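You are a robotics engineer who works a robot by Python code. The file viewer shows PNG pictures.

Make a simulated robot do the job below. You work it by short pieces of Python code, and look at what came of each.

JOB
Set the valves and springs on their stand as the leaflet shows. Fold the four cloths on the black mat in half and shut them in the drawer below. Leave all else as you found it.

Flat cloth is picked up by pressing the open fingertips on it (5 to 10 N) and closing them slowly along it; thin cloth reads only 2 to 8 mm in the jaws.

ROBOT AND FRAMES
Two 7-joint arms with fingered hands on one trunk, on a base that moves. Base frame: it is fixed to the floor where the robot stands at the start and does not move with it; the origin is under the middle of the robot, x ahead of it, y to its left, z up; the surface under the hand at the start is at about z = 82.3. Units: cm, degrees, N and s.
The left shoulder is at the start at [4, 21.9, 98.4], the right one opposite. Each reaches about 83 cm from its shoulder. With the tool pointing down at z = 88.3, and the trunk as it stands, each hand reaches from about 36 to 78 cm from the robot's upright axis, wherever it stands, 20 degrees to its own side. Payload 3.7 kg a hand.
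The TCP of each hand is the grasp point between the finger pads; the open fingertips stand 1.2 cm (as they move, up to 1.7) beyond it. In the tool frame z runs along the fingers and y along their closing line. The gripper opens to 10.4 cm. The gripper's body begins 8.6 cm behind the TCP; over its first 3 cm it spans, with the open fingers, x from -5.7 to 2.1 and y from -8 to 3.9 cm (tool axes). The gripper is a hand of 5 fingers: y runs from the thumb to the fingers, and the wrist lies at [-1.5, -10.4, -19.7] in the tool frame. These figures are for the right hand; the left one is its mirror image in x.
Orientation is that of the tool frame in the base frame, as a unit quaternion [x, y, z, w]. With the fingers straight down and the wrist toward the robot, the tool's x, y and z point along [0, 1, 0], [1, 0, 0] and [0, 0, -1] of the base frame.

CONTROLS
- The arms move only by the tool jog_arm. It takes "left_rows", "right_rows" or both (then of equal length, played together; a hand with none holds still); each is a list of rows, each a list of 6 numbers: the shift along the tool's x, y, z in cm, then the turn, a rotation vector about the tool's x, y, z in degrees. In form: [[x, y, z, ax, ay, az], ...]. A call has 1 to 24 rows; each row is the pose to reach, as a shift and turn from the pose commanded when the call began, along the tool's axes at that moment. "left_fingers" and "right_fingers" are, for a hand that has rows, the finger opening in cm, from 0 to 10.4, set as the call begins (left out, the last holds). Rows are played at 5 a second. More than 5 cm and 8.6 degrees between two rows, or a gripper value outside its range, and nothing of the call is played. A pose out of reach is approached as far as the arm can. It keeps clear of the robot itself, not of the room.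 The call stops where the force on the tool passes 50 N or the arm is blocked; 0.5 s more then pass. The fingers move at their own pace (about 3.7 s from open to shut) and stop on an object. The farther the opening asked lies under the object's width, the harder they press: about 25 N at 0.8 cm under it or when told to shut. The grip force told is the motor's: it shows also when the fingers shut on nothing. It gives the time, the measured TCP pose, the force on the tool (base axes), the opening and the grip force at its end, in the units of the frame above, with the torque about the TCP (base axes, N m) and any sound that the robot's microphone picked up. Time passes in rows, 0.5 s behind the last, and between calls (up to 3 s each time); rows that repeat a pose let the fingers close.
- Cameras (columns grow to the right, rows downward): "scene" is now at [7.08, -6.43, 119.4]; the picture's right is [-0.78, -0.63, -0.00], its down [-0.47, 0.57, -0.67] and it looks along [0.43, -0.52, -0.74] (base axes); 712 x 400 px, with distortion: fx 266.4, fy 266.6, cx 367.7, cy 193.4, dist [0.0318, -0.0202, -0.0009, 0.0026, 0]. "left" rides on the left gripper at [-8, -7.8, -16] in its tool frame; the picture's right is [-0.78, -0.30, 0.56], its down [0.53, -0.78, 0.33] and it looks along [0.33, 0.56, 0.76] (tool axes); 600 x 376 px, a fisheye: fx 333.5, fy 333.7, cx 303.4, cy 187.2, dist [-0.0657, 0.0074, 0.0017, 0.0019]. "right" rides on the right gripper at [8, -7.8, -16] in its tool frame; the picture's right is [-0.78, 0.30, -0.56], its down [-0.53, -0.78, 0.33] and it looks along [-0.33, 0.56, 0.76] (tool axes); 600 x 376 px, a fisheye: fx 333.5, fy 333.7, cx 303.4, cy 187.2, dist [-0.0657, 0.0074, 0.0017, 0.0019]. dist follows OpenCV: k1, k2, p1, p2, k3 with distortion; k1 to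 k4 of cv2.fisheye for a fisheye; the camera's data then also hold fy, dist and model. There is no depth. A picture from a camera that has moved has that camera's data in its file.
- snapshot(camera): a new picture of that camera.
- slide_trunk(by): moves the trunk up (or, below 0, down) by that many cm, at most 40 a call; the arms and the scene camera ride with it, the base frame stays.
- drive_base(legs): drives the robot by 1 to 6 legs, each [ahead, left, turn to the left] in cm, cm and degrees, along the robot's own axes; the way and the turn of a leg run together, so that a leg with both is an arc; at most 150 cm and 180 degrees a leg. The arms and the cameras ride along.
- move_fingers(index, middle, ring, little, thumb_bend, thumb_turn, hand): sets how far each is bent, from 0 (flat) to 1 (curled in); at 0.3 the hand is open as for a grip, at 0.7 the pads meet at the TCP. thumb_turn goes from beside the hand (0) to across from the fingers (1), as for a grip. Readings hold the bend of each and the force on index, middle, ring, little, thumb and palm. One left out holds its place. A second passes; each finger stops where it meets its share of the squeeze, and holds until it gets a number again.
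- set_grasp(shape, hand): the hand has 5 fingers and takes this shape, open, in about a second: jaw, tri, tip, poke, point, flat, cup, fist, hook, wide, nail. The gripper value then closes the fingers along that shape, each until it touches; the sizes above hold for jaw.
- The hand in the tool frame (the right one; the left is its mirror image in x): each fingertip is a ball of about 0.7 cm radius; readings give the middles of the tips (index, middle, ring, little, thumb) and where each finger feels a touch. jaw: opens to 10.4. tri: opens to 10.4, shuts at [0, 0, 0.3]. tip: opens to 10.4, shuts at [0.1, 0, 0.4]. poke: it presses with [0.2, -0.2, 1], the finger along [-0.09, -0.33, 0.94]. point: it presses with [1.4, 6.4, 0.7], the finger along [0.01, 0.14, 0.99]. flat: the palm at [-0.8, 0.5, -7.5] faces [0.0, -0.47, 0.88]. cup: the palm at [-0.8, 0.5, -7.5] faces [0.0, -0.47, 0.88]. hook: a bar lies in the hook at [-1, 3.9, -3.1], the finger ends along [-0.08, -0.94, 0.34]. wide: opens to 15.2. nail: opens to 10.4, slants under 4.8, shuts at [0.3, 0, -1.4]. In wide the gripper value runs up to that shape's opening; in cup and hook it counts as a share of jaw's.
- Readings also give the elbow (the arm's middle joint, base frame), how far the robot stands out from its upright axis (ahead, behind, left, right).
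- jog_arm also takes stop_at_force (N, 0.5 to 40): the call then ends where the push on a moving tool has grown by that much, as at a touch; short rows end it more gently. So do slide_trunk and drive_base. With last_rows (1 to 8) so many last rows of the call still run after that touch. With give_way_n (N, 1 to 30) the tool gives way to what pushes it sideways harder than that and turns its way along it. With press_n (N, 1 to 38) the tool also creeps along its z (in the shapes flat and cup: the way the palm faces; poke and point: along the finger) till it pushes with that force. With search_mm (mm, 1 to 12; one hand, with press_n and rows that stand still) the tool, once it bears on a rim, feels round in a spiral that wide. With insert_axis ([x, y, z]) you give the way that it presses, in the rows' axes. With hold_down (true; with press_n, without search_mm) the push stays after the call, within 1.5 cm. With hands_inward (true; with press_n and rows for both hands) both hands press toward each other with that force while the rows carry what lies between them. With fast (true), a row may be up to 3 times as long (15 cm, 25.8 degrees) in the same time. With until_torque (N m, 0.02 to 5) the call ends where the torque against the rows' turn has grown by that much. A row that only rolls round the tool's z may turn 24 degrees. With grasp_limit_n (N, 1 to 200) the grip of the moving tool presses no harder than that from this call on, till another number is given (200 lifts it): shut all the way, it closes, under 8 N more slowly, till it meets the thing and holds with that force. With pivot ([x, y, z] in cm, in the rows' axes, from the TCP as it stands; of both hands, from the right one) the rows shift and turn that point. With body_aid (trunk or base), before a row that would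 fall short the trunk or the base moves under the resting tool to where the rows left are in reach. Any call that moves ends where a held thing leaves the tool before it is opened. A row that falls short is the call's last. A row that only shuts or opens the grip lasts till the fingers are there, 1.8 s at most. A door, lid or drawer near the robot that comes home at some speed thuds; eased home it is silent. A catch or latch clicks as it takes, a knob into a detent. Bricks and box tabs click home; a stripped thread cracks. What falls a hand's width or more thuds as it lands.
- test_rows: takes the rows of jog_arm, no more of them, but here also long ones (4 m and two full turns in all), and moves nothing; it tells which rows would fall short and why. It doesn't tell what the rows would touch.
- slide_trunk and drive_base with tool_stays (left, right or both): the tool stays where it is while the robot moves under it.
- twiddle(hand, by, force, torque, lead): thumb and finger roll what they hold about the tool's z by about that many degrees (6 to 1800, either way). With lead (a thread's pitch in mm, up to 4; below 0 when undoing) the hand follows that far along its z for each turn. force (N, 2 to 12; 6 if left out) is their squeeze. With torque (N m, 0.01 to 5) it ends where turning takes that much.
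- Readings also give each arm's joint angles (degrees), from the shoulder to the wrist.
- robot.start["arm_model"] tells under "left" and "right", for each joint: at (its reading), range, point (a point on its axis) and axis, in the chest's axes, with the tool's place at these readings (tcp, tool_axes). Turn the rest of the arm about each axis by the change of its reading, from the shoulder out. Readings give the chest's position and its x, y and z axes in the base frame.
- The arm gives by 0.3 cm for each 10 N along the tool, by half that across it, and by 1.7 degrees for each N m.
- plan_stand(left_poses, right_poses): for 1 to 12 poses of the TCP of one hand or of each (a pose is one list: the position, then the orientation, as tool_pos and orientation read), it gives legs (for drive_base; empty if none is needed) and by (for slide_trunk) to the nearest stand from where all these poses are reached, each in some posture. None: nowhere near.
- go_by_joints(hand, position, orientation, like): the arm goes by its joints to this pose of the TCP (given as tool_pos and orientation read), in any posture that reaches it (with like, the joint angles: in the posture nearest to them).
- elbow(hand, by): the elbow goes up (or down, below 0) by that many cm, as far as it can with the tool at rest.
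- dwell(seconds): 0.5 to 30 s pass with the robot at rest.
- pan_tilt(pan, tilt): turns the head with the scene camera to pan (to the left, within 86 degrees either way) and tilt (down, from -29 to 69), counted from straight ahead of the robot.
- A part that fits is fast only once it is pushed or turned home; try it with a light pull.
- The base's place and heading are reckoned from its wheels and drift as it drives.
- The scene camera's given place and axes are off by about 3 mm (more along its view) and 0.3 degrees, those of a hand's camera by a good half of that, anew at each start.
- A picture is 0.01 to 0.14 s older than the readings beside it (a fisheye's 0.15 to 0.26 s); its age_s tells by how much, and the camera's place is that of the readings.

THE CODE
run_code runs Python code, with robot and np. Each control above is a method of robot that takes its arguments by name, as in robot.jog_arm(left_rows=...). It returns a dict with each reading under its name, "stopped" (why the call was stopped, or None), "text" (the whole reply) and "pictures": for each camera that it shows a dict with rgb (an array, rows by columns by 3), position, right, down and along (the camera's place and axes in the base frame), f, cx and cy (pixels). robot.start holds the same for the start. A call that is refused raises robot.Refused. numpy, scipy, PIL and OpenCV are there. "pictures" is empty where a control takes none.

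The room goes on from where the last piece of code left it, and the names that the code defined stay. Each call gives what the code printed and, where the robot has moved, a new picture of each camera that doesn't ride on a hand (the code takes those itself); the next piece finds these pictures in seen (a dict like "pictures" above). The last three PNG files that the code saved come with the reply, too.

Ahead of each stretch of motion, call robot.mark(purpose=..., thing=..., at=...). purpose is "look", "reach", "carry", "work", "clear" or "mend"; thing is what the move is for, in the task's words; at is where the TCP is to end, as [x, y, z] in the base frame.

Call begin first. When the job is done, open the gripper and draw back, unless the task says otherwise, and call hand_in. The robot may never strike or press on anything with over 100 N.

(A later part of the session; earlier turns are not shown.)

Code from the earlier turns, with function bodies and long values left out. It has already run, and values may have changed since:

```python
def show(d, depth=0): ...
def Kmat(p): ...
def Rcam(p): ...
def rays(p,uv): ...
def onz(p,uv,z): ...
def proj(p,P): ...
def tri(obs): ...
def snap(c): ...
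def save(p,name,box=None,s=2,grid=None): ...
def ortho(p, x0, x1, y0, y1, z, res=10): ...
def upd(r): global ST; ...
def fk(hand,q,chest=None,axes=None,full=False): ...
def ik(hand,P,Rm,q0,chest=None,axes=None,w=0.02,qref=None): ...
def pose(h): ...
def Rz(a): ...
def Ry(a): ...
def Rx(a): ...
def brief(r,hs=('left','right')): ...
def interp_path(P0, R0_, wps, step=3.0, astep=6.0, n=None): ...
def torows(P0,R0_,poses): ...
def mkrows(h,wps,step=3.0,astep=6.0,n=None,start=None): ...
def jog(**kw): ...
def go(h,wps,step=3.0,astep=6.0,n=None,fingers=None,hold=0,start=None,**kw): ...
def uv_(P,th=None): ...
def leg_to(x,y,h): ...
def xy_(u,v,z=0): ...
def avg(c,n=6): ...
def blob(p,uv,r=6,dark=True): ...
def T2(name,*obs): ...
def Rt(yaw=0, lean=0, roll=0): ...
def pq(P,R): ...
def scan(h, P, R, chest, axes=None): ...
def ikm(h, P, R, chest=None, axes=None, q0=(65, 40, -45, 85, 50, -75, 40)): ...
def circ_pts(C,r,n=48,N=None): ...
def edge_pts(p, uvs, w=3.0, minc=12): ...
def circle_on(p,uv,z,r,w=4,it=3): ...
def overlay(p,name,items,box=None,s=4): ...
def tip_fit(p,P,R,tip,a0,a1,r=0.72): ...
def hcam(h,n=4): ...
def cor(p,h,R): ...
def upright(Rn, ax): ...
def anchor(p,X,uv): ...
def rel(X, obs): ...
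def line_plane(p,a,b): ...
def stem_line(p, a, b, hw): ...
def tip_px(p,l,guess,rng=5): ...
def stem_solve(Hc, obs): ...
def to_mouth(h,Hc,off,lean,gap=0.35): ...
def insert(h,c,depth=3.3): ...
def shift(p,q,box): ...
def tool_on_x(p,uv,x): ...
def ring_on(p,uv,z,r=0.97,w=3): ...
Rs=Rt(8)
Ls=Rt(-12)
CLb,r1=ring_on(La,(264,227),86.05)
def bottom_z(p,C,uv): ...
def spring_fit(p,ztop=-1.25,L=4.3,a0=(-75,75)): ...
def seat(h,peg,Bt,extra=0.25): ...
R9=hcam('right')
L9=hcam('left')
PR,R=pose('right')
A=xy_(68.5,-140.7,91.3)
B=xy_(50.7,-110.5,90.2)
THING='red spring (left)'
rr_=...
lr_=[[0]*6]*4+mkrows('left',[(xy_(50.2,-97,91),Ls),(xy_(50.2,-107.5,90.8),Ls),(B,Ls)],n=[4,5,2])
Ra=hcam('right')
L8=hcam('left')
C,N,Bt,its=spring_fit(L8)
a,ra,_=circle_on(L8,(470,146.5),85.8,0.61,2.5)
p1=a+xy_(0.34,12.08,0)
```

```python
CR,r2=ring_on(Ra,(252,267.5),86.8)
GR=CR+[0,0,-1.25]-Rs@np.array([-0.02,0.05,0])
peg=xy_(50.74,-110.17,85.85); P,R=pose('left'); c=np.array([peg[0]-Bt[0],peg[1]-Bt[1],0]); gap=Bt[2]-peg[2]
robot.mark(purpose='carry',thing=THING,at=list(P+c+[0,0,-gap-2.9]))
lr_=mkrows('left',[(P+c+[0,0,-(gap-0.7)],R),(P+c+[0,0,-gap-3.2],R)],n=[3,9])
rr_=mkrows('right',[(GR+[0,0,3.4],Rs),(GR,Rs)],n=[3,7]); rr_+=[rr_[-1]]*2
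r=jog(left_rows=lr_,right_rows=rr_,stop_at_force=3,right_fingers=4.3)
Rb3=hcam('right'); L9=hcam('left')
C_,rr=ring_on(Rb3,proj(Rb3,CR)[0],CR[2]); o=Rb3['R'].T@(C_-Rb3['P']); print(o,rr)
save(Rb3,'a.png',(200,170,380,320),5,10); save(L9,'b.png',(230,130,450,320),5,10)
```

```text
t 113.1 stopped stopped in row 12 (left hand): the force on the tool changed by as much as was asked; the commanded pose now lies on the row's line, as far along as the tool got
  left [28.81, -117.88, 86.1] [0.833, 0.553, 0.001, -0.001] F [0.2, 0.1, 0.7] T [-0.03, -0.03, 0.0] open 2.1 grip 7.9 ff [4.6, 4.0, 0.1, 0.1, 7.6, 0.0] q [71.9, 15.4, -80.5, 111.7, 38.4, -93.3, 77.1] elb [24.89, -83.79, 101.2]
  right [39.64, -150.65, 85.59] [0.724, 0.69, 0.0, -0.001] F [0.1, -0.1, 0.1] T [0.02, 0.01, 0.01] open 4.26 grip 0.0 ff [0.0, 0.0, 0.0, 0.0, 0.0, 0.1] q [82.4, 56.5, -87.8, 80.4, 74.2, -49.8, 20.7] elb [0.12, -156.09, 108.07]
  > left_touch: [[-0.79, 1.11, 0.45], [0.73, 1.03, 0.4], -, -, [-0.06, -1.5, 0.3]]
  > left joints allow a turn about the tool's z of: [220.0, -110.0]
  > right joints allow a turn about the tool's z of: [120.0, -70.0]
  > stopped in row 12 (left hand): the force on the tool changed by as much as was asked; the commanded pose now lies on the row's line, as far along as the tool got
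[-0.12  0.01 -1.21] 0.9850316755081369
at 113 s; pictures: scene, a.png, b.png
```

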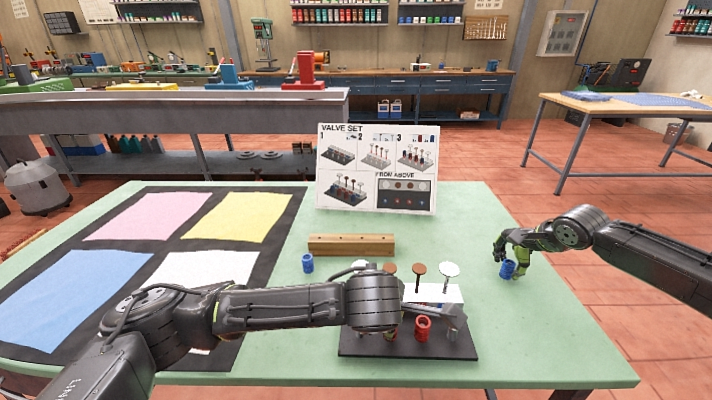

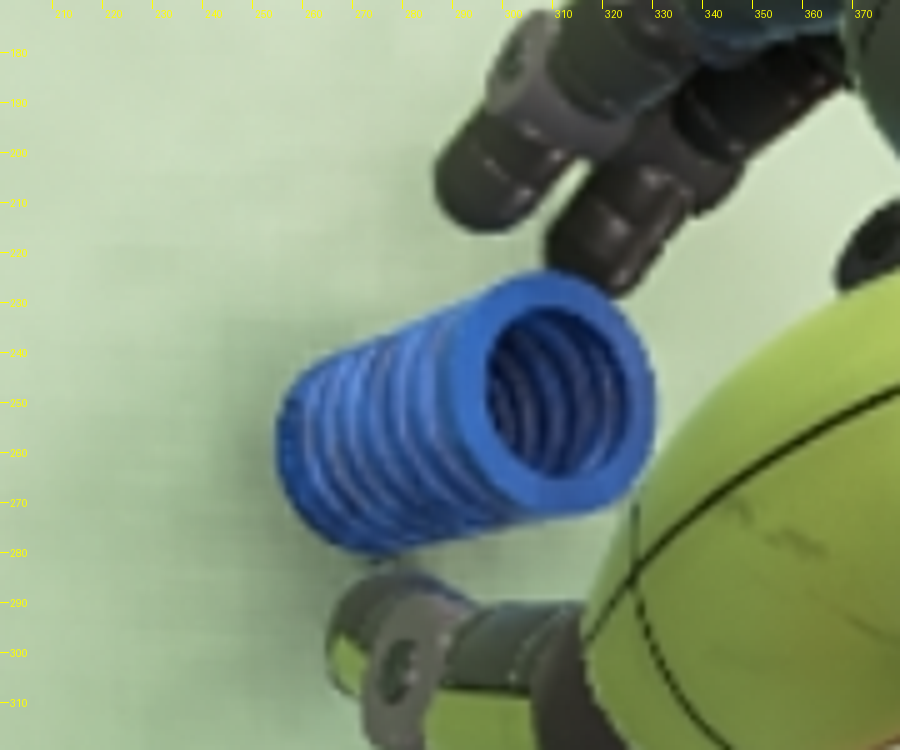

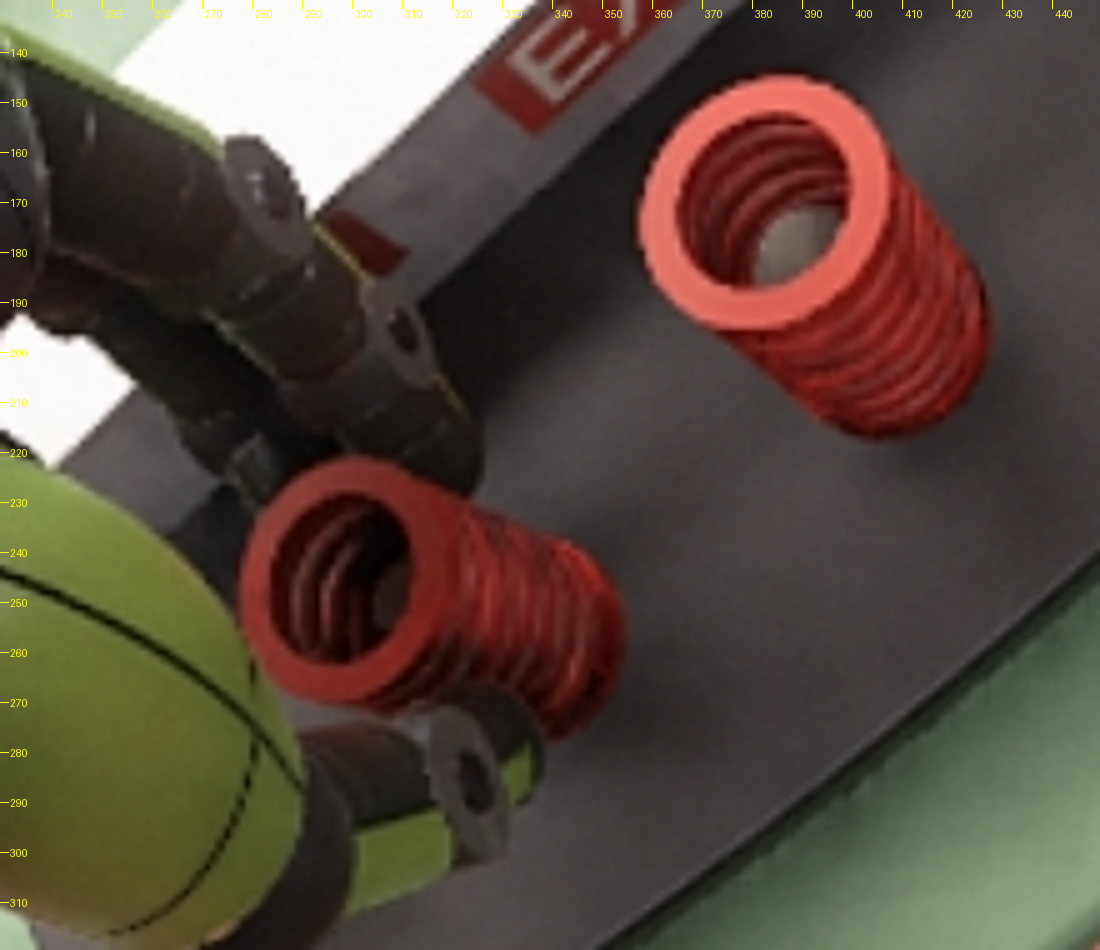

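```python
THING='blue spring (right)'
robot.mark(purpose='reach',thing=THING,at=list(pose('right')[0]))
r=jog(left_rows=[[0]*6],right_rows=[[0]*6],left_fingers=4.0,right_fingers=0,grasp_limit_n=8)
ff=r['right_finger forces']
if ff[4]>1.5:
    PR,R=pose('right'); PL,L=pose('left')
    A=xy_(51.0,-122.3,90.7); B=CLb+[0,0,4.3]
    robot.mark(purpose='carry',thing=THING,at=list(A))
    lr_=mkrows('left',[(PL+[0,0,3.4],L),(PL+xy_(-1.2,2.5,5.5),L),(xy_(49.8,-98,92),Ls),(xy_(54,-93,92),Ls),(B+xy_(-2,-0.3,1.2),Ls),(B,Ls)],n=[2,1,3,2,4,2])
    rr_=mkrows('right',[(PR+[0,0,1.2],R),(PR+xy_(-1.5,0.5,5.2),R),(xy_(54,-134,91.5),Rs),(xy_(50.4,-128.5,91.3),Rs),(xy_(50.4,-124,91),Rs),(A,Rs)],n=[1,2,5,2,2,2])
    print(len(rr_),len(lr_),robot.test_rows(right_rows=rr_,left_rows=lr_)['text'])
    r=jog(right_rows=rr_,left_rows=lr_)
    La=hcam('left'); R8=hcam('right')
    save(La,'b.png',(200,60,560,376),3,10); save(R8,'a.png',(60,60,390,376),4,10)
```

```text
t 114.8 stopped None
  left [28.81, -117.87, 86.08] [0.833, 0.553, 0.001, -0.001] F [-0.1, 0.2, -0.1] T [-0.03, -0.03, 0.01] open 4.02 grip 0.1 ff [0.0, 0.0, 0.0, 0.0, 0.1, 0.0] q [71.9, 15.4, -80.5, 111.7, 38.5, -93.3, 77.0] elb [24.89, -83.79, 101.2]
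  right [39.62, -150.64, 85.53] [0.724, 0.69, 0.0, -0.001] F [0.2, -0.1, -0.3] T [0.03, -0.02, 0.02] open 2.16 grip 8.2 ff [3.5, 4.2, 0.0, 0.0, 7.3, 0.1] q [82.4, 56.5, -87.8, 80.4, 74.2, -49.7, 20.8] elb [-0.0, -156.12, 108.09]
  > left_mean force: [-0.02, 0.18, 0.1]
  > right_mean force: [0.11, -0.12, 0.14]
  > right_touch: [[0.51, 1.19, 0.41], [-0.7, 1.17, 0.43], -, -, [0.06, -1.4, 0.26]]
  > left joints allow a turn about the tool's z of: [220.0, -110.0]
  > right joints allow a turn about the tool's z of: [120.0, -70.0]
14 14 every row is in reach
left fingertips at the last pose, as now bent (base frame): [[52.8, -103.9, 90.0], [53.5, -102.3, 90.0], [51.0, -99.4, 96.0], [51.4, -98.3, 96.6], [48.1, -100.9, 90.1]]
right fingertips at the last pose, as now bent (base frame): [[28.3, -129.0, 90.3], [28.3, -130.8, 90.3], [25.8, -132.3, 96.7], [25.8, -133.4, 97.3], [24.8, -129.7, 90.4]]
t 118.8 stopped None
  left [50.66, -102.07, 90.35] [0.833, 0.553, 0.0, 0.0] F [0.2, 0.3, -0.3] T [-0.04, 0.01, -0.02] open 4.02 grip 0.1 ff [0.0, 0.0, 0.0, 0.0, 0.0, 0.1] q [75.9, 33.9, -68.0, 82.9, 55.8, -71.0, 34.7] elb [23.8, -73.8, 104.61]
  right [26.66, -129.87, 90.72] [0.725, 0.689, 0.001, 0.001] F [0.1, -0.1, -0.6] T [0.03, 0.02, 0.02] open 2.1 grip 7.7 ff [3.4, 4.3, 0.0, 0.0, 7.2, 0.1] q [87.2, 55.5, -86.8, 129.3, 54.8, -77.0, 69.2] elb [0.7, -155.91, 109.7]
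  > right_touch: [[0.55, 1.25, 0.39], [-0.64, 1.18, 0.31], -, -, [-0.05, -1.36, 0.23]]
  > left joints allow a turn about the tool's z of: [80.0, -110.0]
  > right joints allow a turn about the tool's z of: [110.0, -220.0]
at 119 s; pictures: scene, b.png, a.png
```

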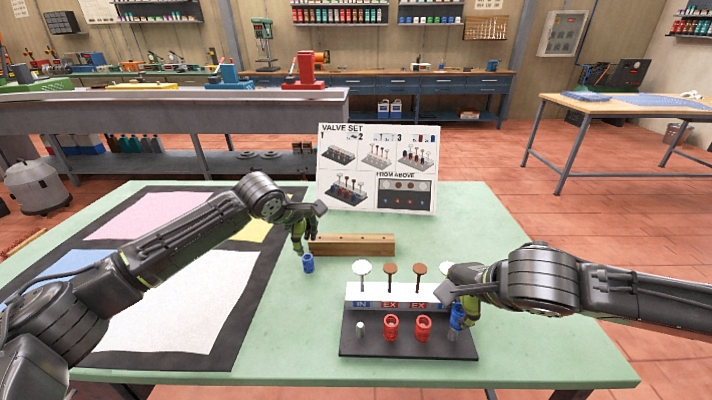

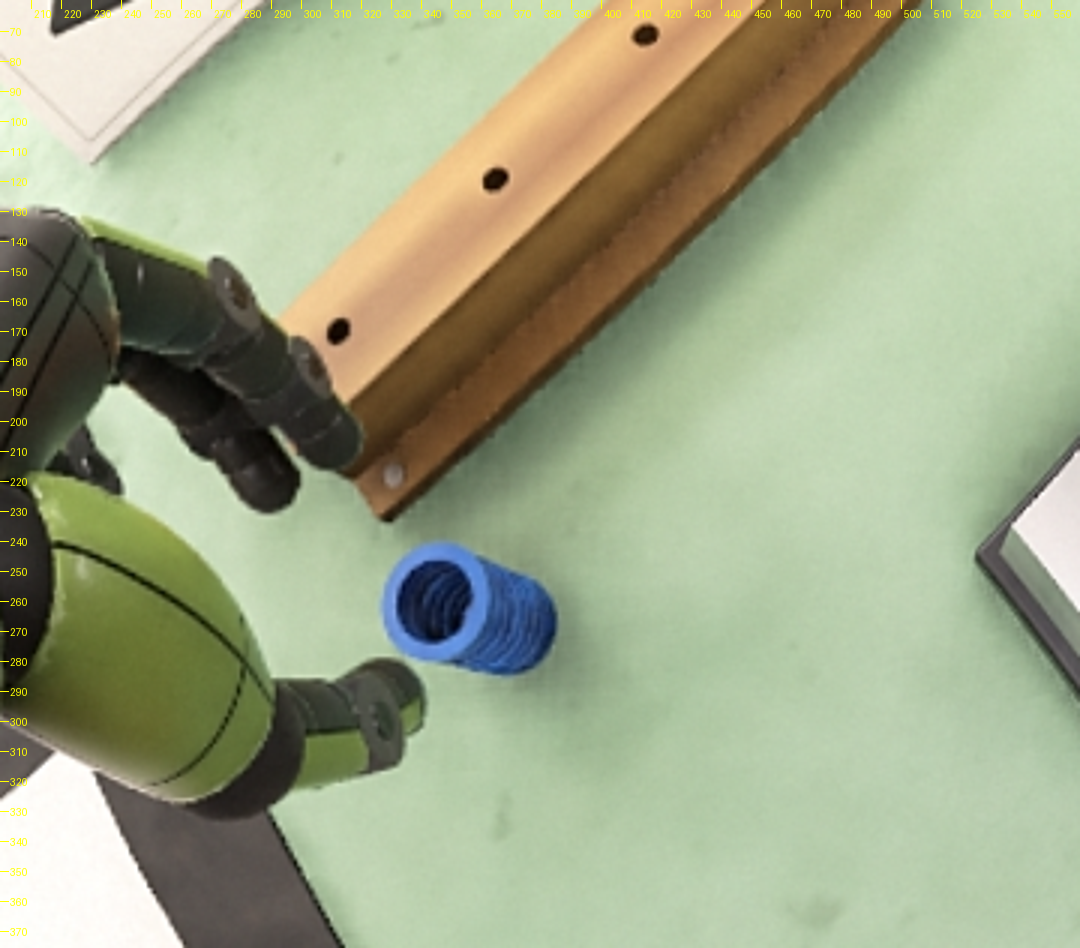

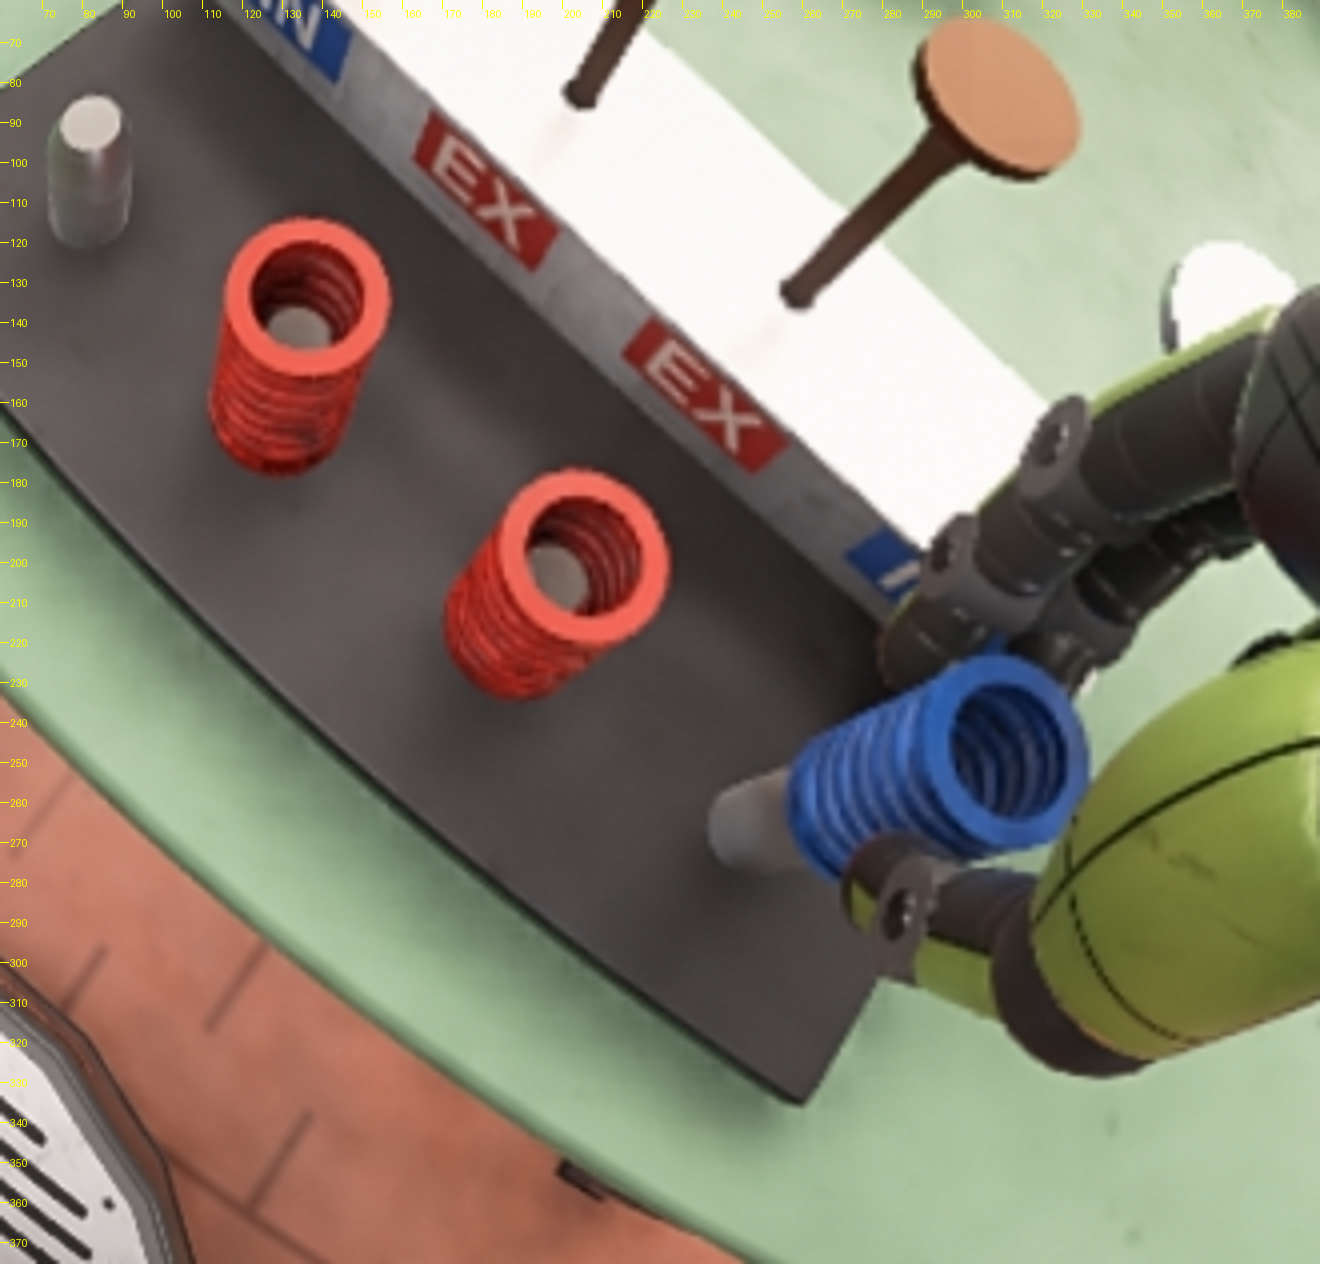

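```python
C,N,Bt,its=spring_fit(R8)
for z in(86.1,86.4,86.7):
    a,ra,_=circle_on(R8,(82,89.7),z,0.61,2.5); b=onz(R8,(197.6,204.6),z)[0]; c_=onz(R8,(134,144.4),z)[0]
    print(z,uv_(a),uv_(c_),uv_(b),ra,np.linalg.norm(a-b)/2,'peg3',uv_(b+(b-a)/2))
print('bottom',uv_(Bt))
CL,r1=ring_on(La,(344.5,260),86.05); print('L',uv_(CL),r1,La['R'].T@(CL-La['P']))
a,ra,_=circle_on(R8,(82,89.7),86.4,0.61,2.5); b=onz(R8,(197.6,204.6),86.4)[0]; p3=b+(b-a)/2
overlay(R8,'a.png',its+[(proj(R8,circ_pts(p3+[0,0,-2.8],0.9)),(255,255,0)),(proj(R8,circ_pts(a+[0,0,-2.8],0.9)),(255,255,0)),(proj(R8,circ_pts(b,0.61)),(255,255,0))],(60,70,340,300),5)
```

```text
spring top [-0.06 -0.   -1.35] tilt [-1.68 -0.55] bottom [-0.19 -0.04  2.94]
86.1 [  51.77 -104.15   86.1 ] [  51.58 -110.28   86.1 ] [  51.37 -116.4    86.1 ] 0.6192374685145613 6.128197034084354 peg3 [  51.17 -122.53   86.1 ]
86.4 [  51.63 -104.32   86.4 ] [  51.44 -110.36   86.4 ] [  51.24 -116.39   86.4 ] 0.6101976101758705 6.038878944011756 peg3 [  51.04 -122.43   86.4 ]
86.7 [  51.49 -104.48   86.7 ] [  51.31 -110.44   86.7 ] [  51.1  -116.38   86.7 ] 0.6011738236609933 5.949575077853276 peg3 [  50.91 -122.32   86.7 ]
bottom [  50.94 -122.59   87.78]
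L [ 69.2  -90.64  86.05] 0.9837080942150476 [-0.11  0.02  4.3 ]
at 119 s; pictures: a.png
```

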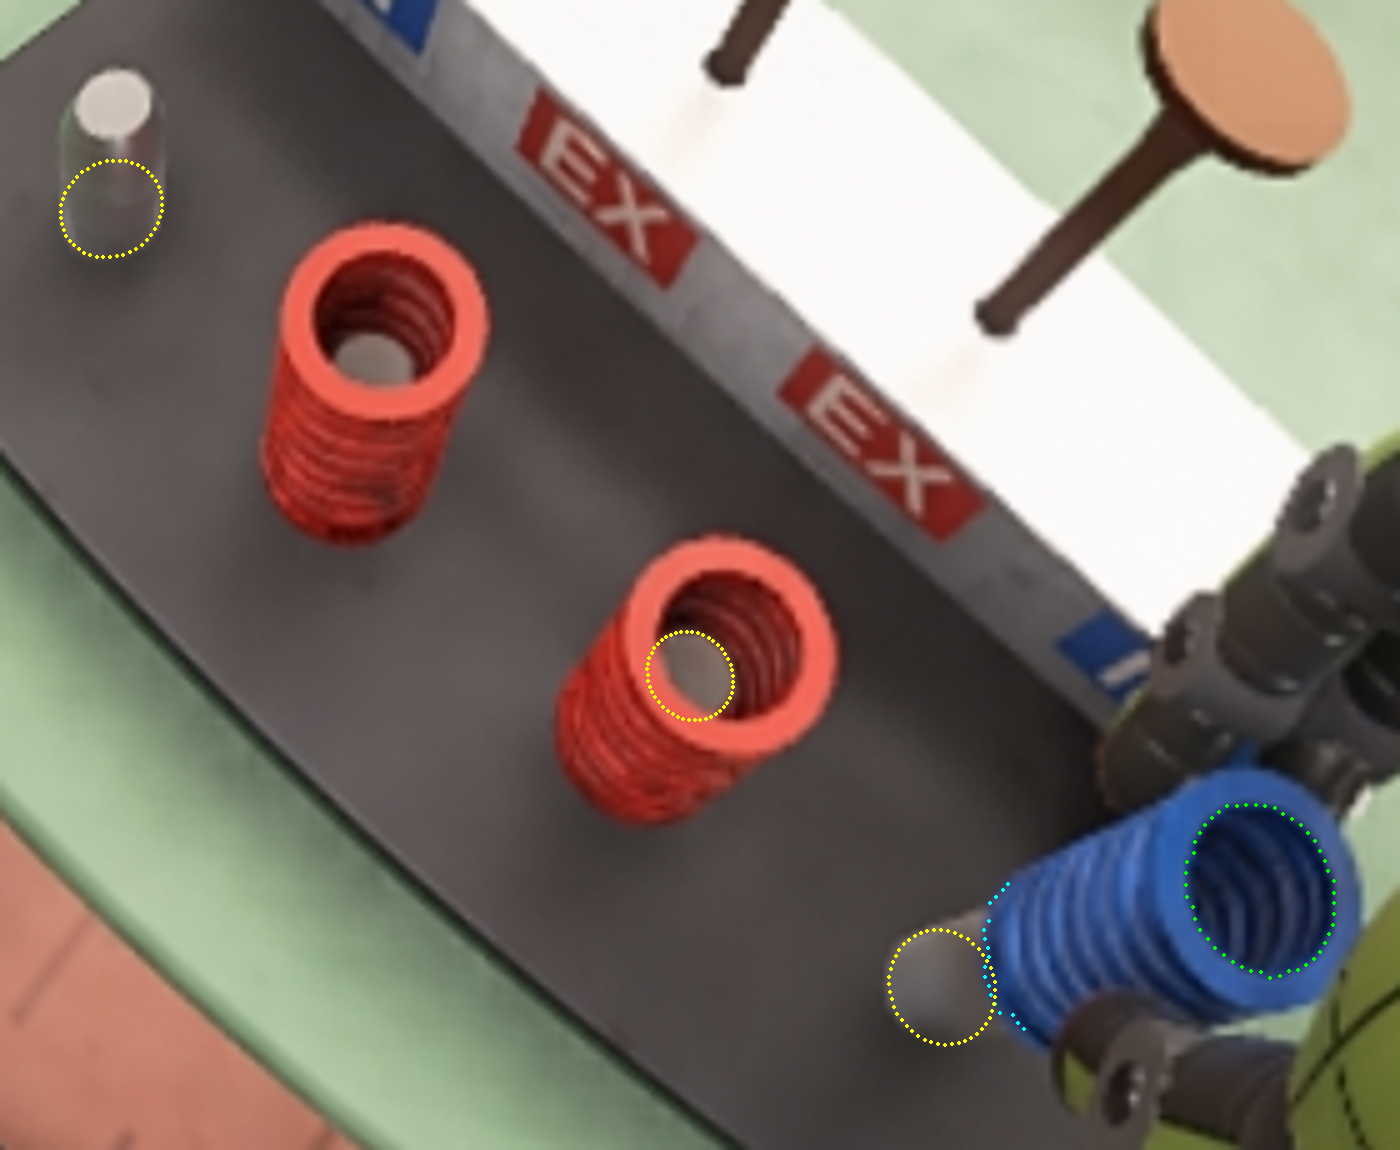

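```python
GL=CL+[0,0,-1.2]-Ls@np.array([-0.02,0.05,0])
peg=p3; P,R=pose('right'); c=np.array([peg[0]-Bt[0],peg[1]-Bt[1],0]); gap=Bt[2]-peg[2]
robot.mark(purpose='carry',thing=THING,at=list(P+c+[0,0,-gap-2.8]))
rr_=mkrows('right',[(P+c+[0,0,-(gap-0.7)],R),(P+c+[0,0,-gap-3.1],R)],n=[3,9])
lr_=mkrows('left',[(GL+[0,0,3.4],Ls),(GL,Ls)],n=[3,7]); lr_+=[lr_[-1]]*2
r=jog(left_rows=lr_,right_rows=rr_,stop_at_force=3,left_fingers=4.3)
Lb3=hcam('left'); R9=hcam('right')
C_,rr=ring_on(Lb3,proj(Lb3,CL)[0],CL[2]); o=Lb3['R'].T@(C_-Lb3['P']); print(o,rr)
save(R9,'a.png',(160,130,380,320),5,10); save(Lb3,'b.png',(230,170,410,320),5,10)
```

```text
t 122.2 stopped stopped in row 12 (right hand): the force on the tool changed by as much as was asked; the commanded pose now lies on the row's line, as far along as the tool got
  left [50.59, -102.16, 84.84] [0.835, 0.55, 0.0, -0.001] F [0.1, 0.1, -0.3] T [-0.02, -0.01, 0.0] open 4.23 grip 0.0 ff [0.0, 0.0, 0.1, 0.0, 0.1, 0.0] q [71.3, 33.9, -70.9, 81.7, 52.7, -64.6, 35.7] elb [23.21, -73.71, 102.4]
  right [26.8, -129.69, 86.7] [0.724, 0.69, 0.001, 0.001] F [-0.4, 0.0, 1.0] T [0.02, 0.02, 0.02] open 1.92 grip 6.6 ff [3.0, 3.5, 0.0, 0.1, 6.3, 0.0] q [83.3, 54.9, -91.2, 128.4, 47.5, -73.3, 71.9] elb [0.89, -155.7, 108.21]
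  > right_touch: [[0.51, 1.19, 0.36], [-0.71, 1.21, 0.38], -, -, [-0.09, -1.4, 0.2]]
  > left joints allow a turn about the tool's z of: [80.0, -110.0]
  > right joints allow a turn about the tool's z of: [100.0, -230.0]
  > stopped in row 12 (right hand): the force on the tool changed by as much as was asked; the commanded pose now lies on the row's line, as far along as the tool got
[ 0.08 -0.03 -1.21] 0.9871320694929534
at 122 s; pictures: scene, a.png, b.png
```

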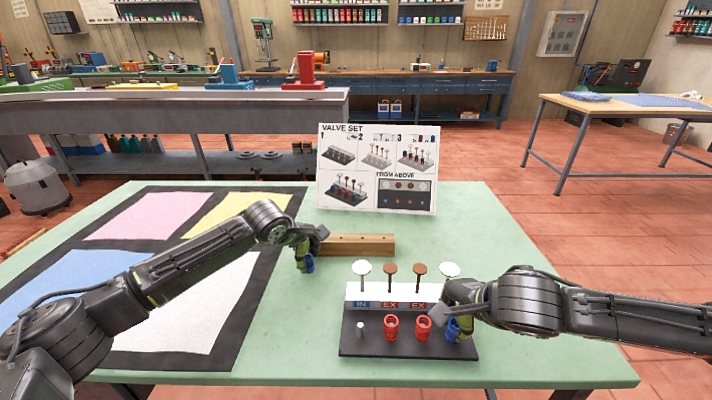

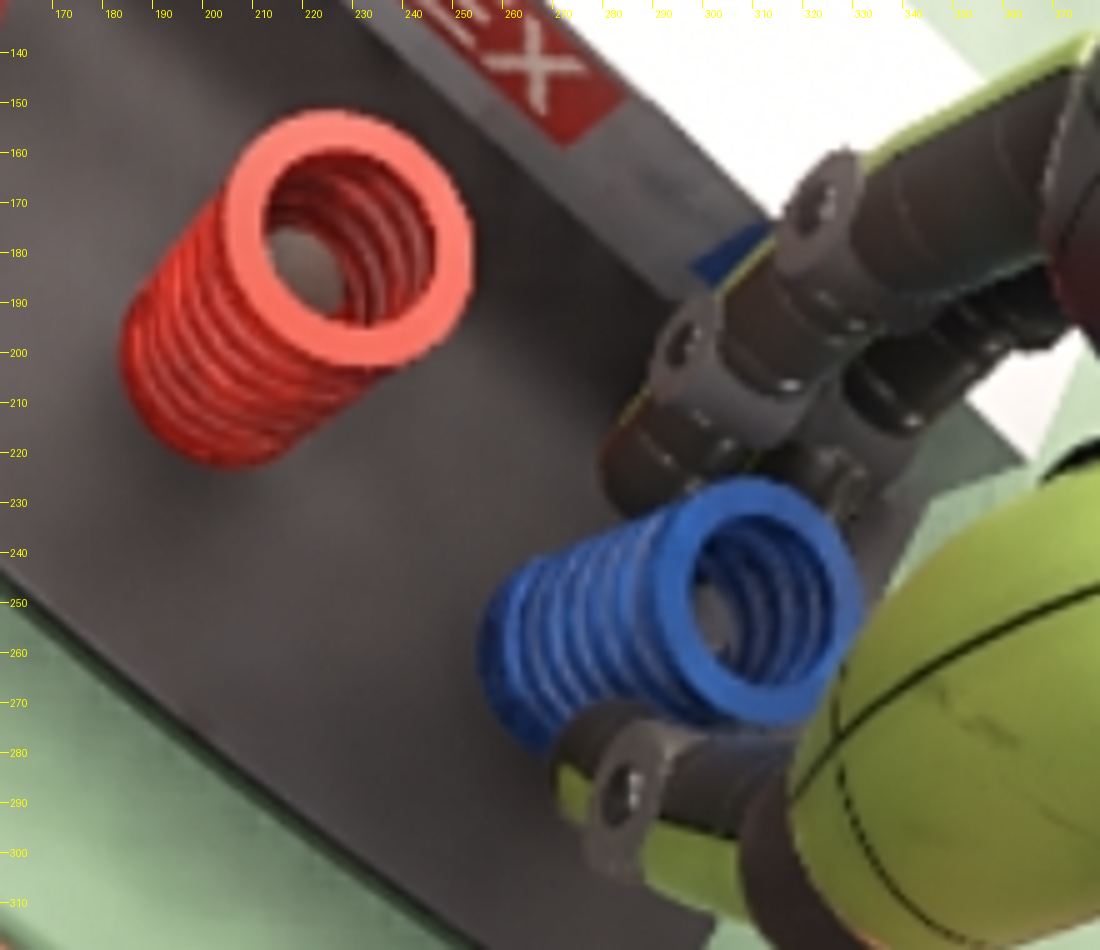

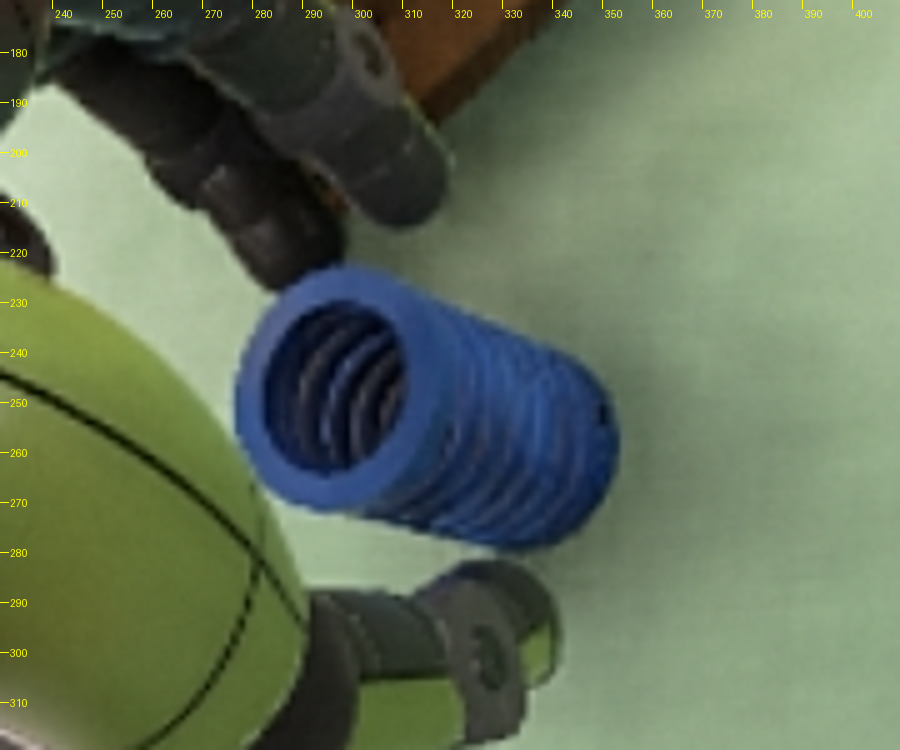

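```python
THING='blue spring (left)'
robot.mark(purpose='reach',thing=THING,at=list(pose('left')[0]))
r=jog(left_rows=[[0]*6],right_rows=[[0]*6],right_fingers=3.8,left_fingers=0,grasp_limit_n=8)
ff=r['left_finger forces']
if ff[4]>1.5:
    PR,R=pose('right'); PL,L=pose('left')
    B=xy_(50.9,-104.2,90.1); A=xy_(48,-133,101)
    robot.mark(purpose='carry',thing=THING,at=list(B))
    rr_=mkrows('right',[(PR+[0,0,3.4],R),(PR+xy_(-1.5,-1.5,6),R),(A,Rt(0))],n=[2,2,9])
    lr_=mkrows('left',[(PL+[0,0,1.2],L),(PL+xy_(-1.5,0,5.2),L),(xy_(54,-94,91),Ls),(xy_(50.3,-98.5,90.8),Ls),(B,Ls)],n=[1,2,5,2,3])
    print(len(rr_),len(lr_),robot.test_rows(right_rows=rr_,left_rows=lr_)['text'])
    r=jog(right_rows=rr_,left_rows=lr_)
    L8=hcam('left')
    save(L8,'a.png',(230,40,580,376),4,10)
```

```text
t 123.9 stopped None
  left [50.61, -102.16, 84.85] [0.835, 0.55, 0.0, 0.0] F [0.1, 0.0, -0.2] T [-0.02, 0.0, 0.0] open 1.98 grip 6.0 ff [2.4, 3.9, 0.0, 0.0, 5.5, 0.0] q [71.3, 33.9, -70.9, 81.7, 52.7, -64.6, 35.7] elb [23.21, -73.71, 102.4]
  right [26.82, -129.71, 86.65] [0.724, 0.69, 0.001, 0.001] F [0.2, -0.4, 0.1] T [0.06, 0.03, 0.04] open 3.78 grip 0.1 ff [0.1, 0.1, 0.0, 0.0, 0.0, 0.1] q [83.2, 54.9, -91.2, 128.4, 47.5, -73.2, 71.9] elb [0.89, -155.7, 108.21]
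  > left_mean force: [0.17, 0.14, -0.11]
  > left_touch: [[-0.47, 1.12, 0.46], [0.67, 1.14, 0.38], -, -, [-0.05, -1.39, 0.31]]
  > right_mean force: [-0.02, -0.09, 0.23]
  > left joints allow a turn about the tool's z of: [80.0, -110.0]
  > right joints allow a turn about the tool's z of: [100.0, -230.0]
13 13 every row is in reach
left fingertips at the last pose, as now bent (base frame): [[31.2, -113.3, 89.7], [31.9, -111.7, 89.7], [30.4, -109.4, 96.1], [30.7, -108.3, 96.8], [28.2, -111.2, 89.8]]
right fingertips at the last pose, as now bent (base frame): [[24.4, -139.3, 100.6], [24.2, -141.1, 100.6], [20.5, -142.0, 106.6], [20.1, -143.1, 107.2], [19.0, -139.1, 100.7]]
t 127.7 stopped None
  left [30.05, -111.95, 90.11] [0.835, 0.55, 0.0, -0.001] F [0.1, 0.4, -0.7] T [-0.05, 0.01, -0.01] open 2.04 grip 5.7 ff [2.4, 3.6, 0.1, 0.0, 5.6, 0.1] q [73.6, 25.8, -74.0, 119.5, 44.9, -94.7, 71.8] elb [24.59, -78.1, 102.9]
  right [21.65, -139.61, 100.98] [0.773, 0.634, 0.001, -0.001] F [0.0, -0.2, -0.1] T [0.05, -0.01, 0.03] open 3.78 grip 0.0 ff [0.0, 0.0, 0.0, 0.0, 0.0, 0.0] q [98.9, 73.5, -76.4, 130.9, 75.2, -85.0, 57.5] elb [-9.01, -159.0, 112.79]
  > left_touch: [[-0.45, 1.19, 0.49], [0.66, 1.2, 0.41], -, -, [-0.17, -1.4, 0.3]]
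  > left joints allow a turn about the tool's z of: [230.0, -110.0]
  > right joints allow a turn about the tool's z of: [130.0, -210.0]
at 128 s; pictures: scene, a.png
```

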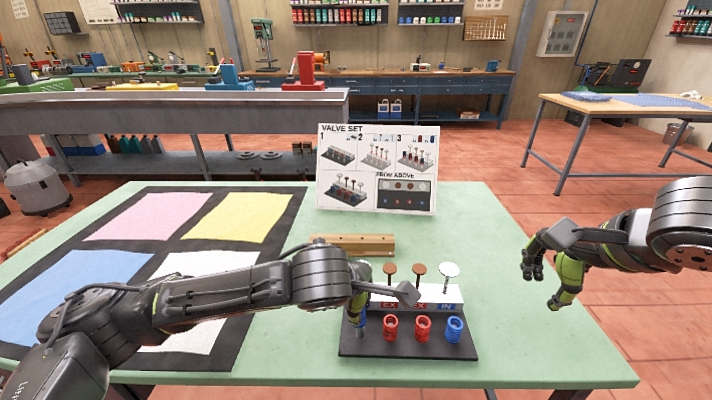

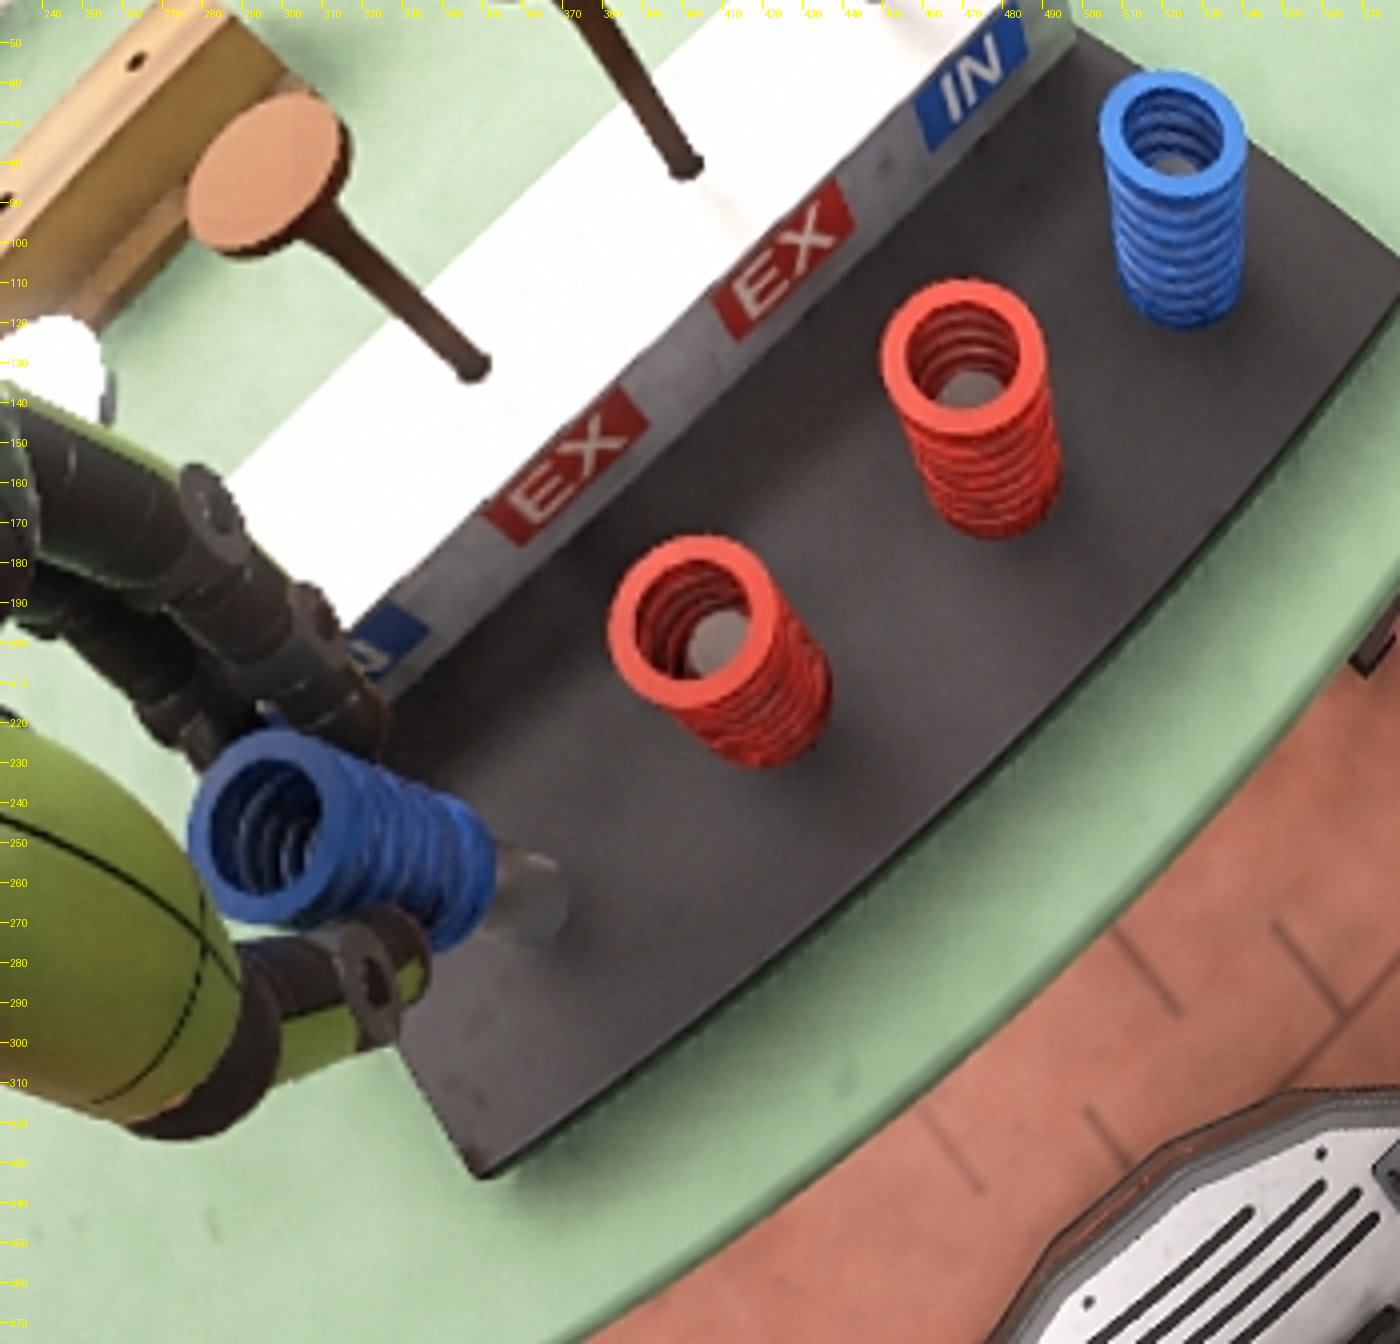

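```python
C,N,Bt,its=spring_fit(L8)
for z in(85.6,85.85,86.1):
    a=onz(L8,(472.3,140.2),z)[0]; b=onz(L8,(410.2,201.2),z)[0]
    ss=[circle_on(L8,q,z+1.55,0.975,2.5) for q in[(402.5,194.5),(470,128),(522.7,72)]]
    print(z,uv_(a),uv_(b),np.linalg.norm(a-b),'peg0',uv_(2*b-a),[(uv_(s[0]),round(s[1],3)) for s in ss])
print('bottom',uv_(Bt))
a=onz(L8,(472.3,140.2),85.85)[0]; b=onz(L8,(410.2,201.2),85.85)[0]; p0=b+xy_(0.18,6.04,0)
overlay(L8,'a.png',its+[(proj(L8,circ_pts(p0+[0,0,-2.8],0.9)),(255,255,0)),(proj(L8,circ_pts(a,0.61)),(255,255,0)),(proj(L8,circ_pts(b,0.61)),(255,255,0))],(270,100,510,300),6)
```

```text
spring top [ 0.04 -0.01 -1.34] tilt [-1.43 -0.72] bottom [-0.07 -0.07  2.96]
85.6 [  50.7 -116.4   85.6] [  50.83 -110.31   85.6 ] 6.089094288217694 peg0 [  50.96 -104.23   85.6 ] [(array([  50.85, -110.26,   87.15]), np.float64(0.992)), (array([  50.71, -116.51,   87.15]), np.float64(0.995)), (array([  50.51, -122.59,   87.15]), np.float64(0.993))]
85.85 [  50.59 -116.33   85.85] [  50.72 -110.32   85.85] 6.014944311965049 peg0 [  50.85 -104.3    85.85] [(array([  50.73, -110.26,   87.4 ]), np.float64(0.979)), (array([  50.59, -116.43,   87.4 ]), np.float64(0.982)), (array([  50.4 , -122.43,   87.4 ]), np.float64(0.98))]
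86.1 [  50.48 -116.26   86.1 ] [  50.61 -110.32   86.1 ] 5.940794335712388 peg0 [  50.73 -104.38   86.1 ] [(array([  50.61, -110.26,   87.65]), np.float64(0.966)), (array([  50.47, -116.35,   87.65]), np.float64(0.968)), (array([  50.28, -122.27,   87.65]), np.float64(0.967))]
bottom [  50.78 -104.21   87.15]
at 128 s; pictures: a.png
```

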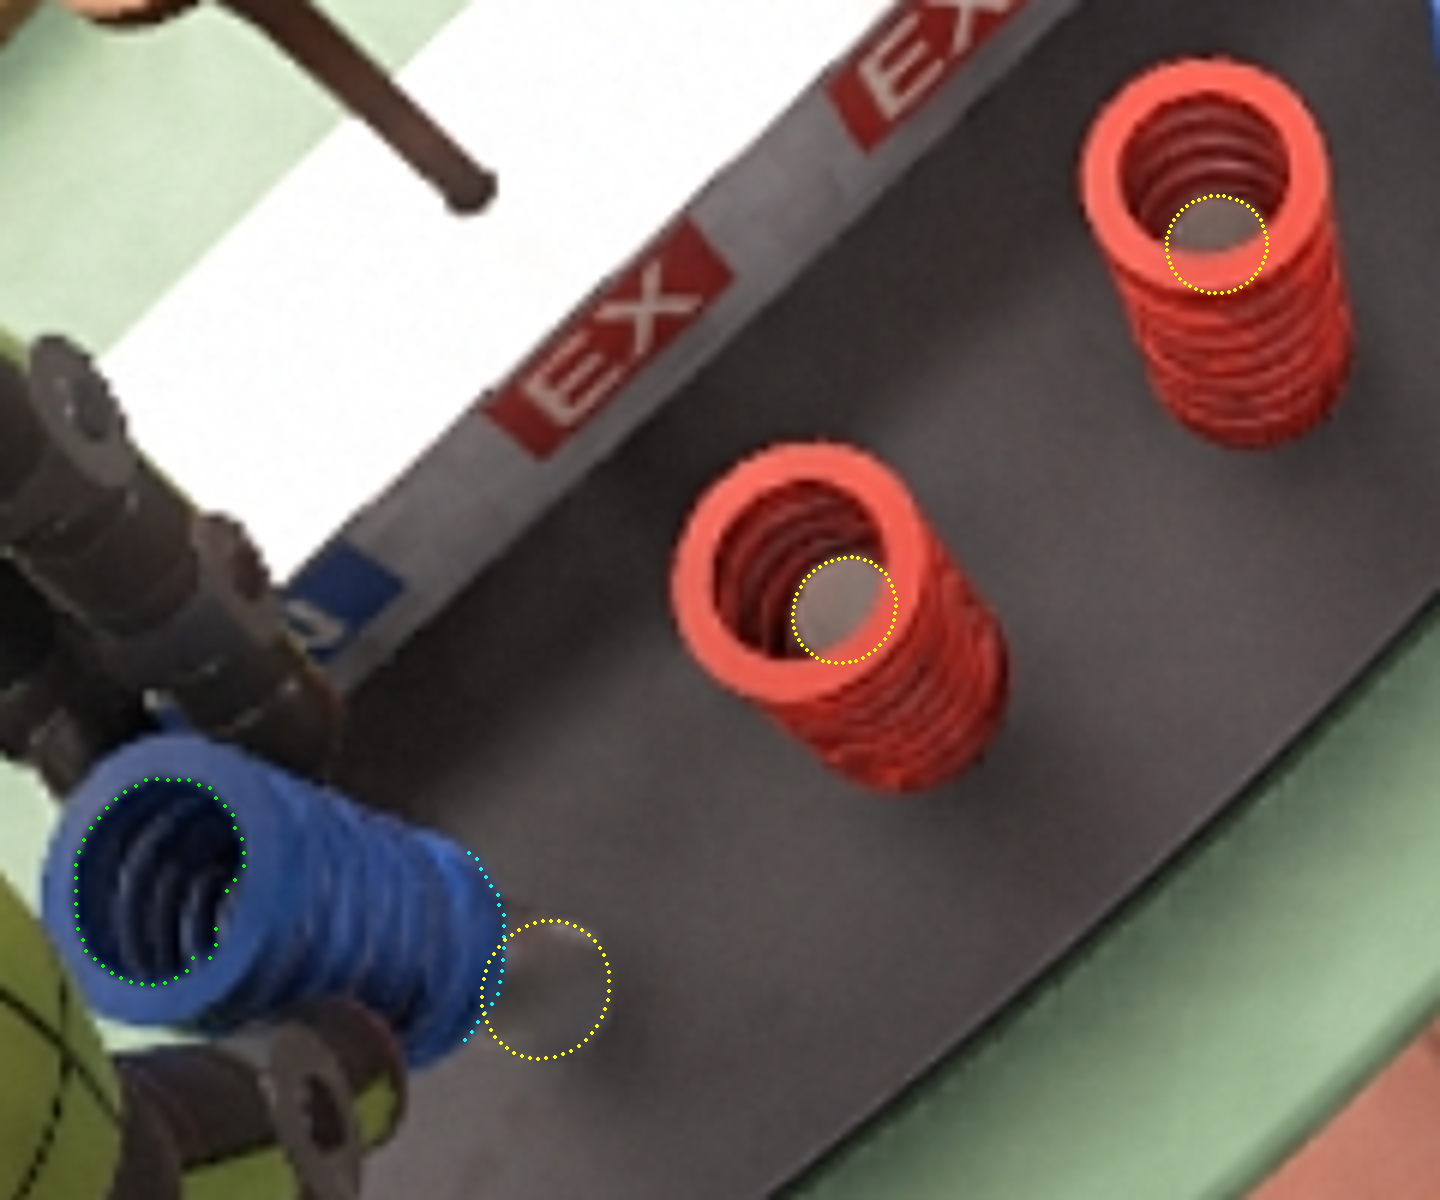

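```python
r=seat('left',p0,Bt,extra=0.0)
PL,L=pose('left')
if PL[2]<86.4:
    B=xy_(48,-81,100)
    robot.mark(purpose='clear',thing=THING,at=list(B))
    lr_=[[0]*6]+mkrows('left',[(PL+[0,0,3.4],L),(PL+xy_(-1.5,1.5,6),L),(B,Rt(0))],n=[2,2,7])
    r=jog(left_rows=lr_,left_fingers=3.8)
    S9=avg('scene'); save(S9,'a.png',(300,240,500,370),7,10)
    L9=hcam('left'); save(L9,'b.png'); R9=hcam('right'); save(R9,'c.png')
```

```text
corr [ 0.12 -0.07  0.  ] gap 1.3000872066769062
t 130.6 stopped stopped in row 11 (left hand): the force on the tool changed by as much as was asked; the commanded pose now lies on the row's line, as far along as the tool got
  left [30.1, -112.13, 86.15] [0.835, 0.55, 0.0, -0.001] F [-0.9, -0.4, -0.5] T [-0.02, 0.03, 0.0] open 2.13 grip 6.5 ff [2.9, 4.1, 0.0, 0.0, 7.0, 0.0] q [69.1, 26.2, -77.1, 118.4, 39.2, -91.2, 72.1] elb [23.9, -77.79, 100.61]
  > left_touch: [[-0.43, 1.25, 0.27], [0.7, 1.05, 0.34], -, -, [-0.08, -1.4, 0.27]]
  > left joints allow a turn about the tool's z of: [230.0, -100.0]
  > stopped in row 11 (left hand): the force on the tool changed by as much as was asked; the commanded pose now lies on the row's line, as far along as the tool got
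t 134.7 stopped None
  left [31.6, -88.56, 100.03] [0.771, 0.637, -0.001, 0.0] F [0.2, 0.4, -0.3] T [-0.06, -0.01, -0.02] open 3.78 grip 0.0 ff [0.0, 0.0, 0.1, 0.0, 0.1, 0.0] q [75.4, 66.5, -51.7, 131.9, 69.4, -94.3, 58.1] elb [13.59, -59.3, 108.4]
  > left joints allow a turn about the tool's z of: [220.0, -130.0]
at 135 s; pictures: scene, a.png, b.png, c.png
```

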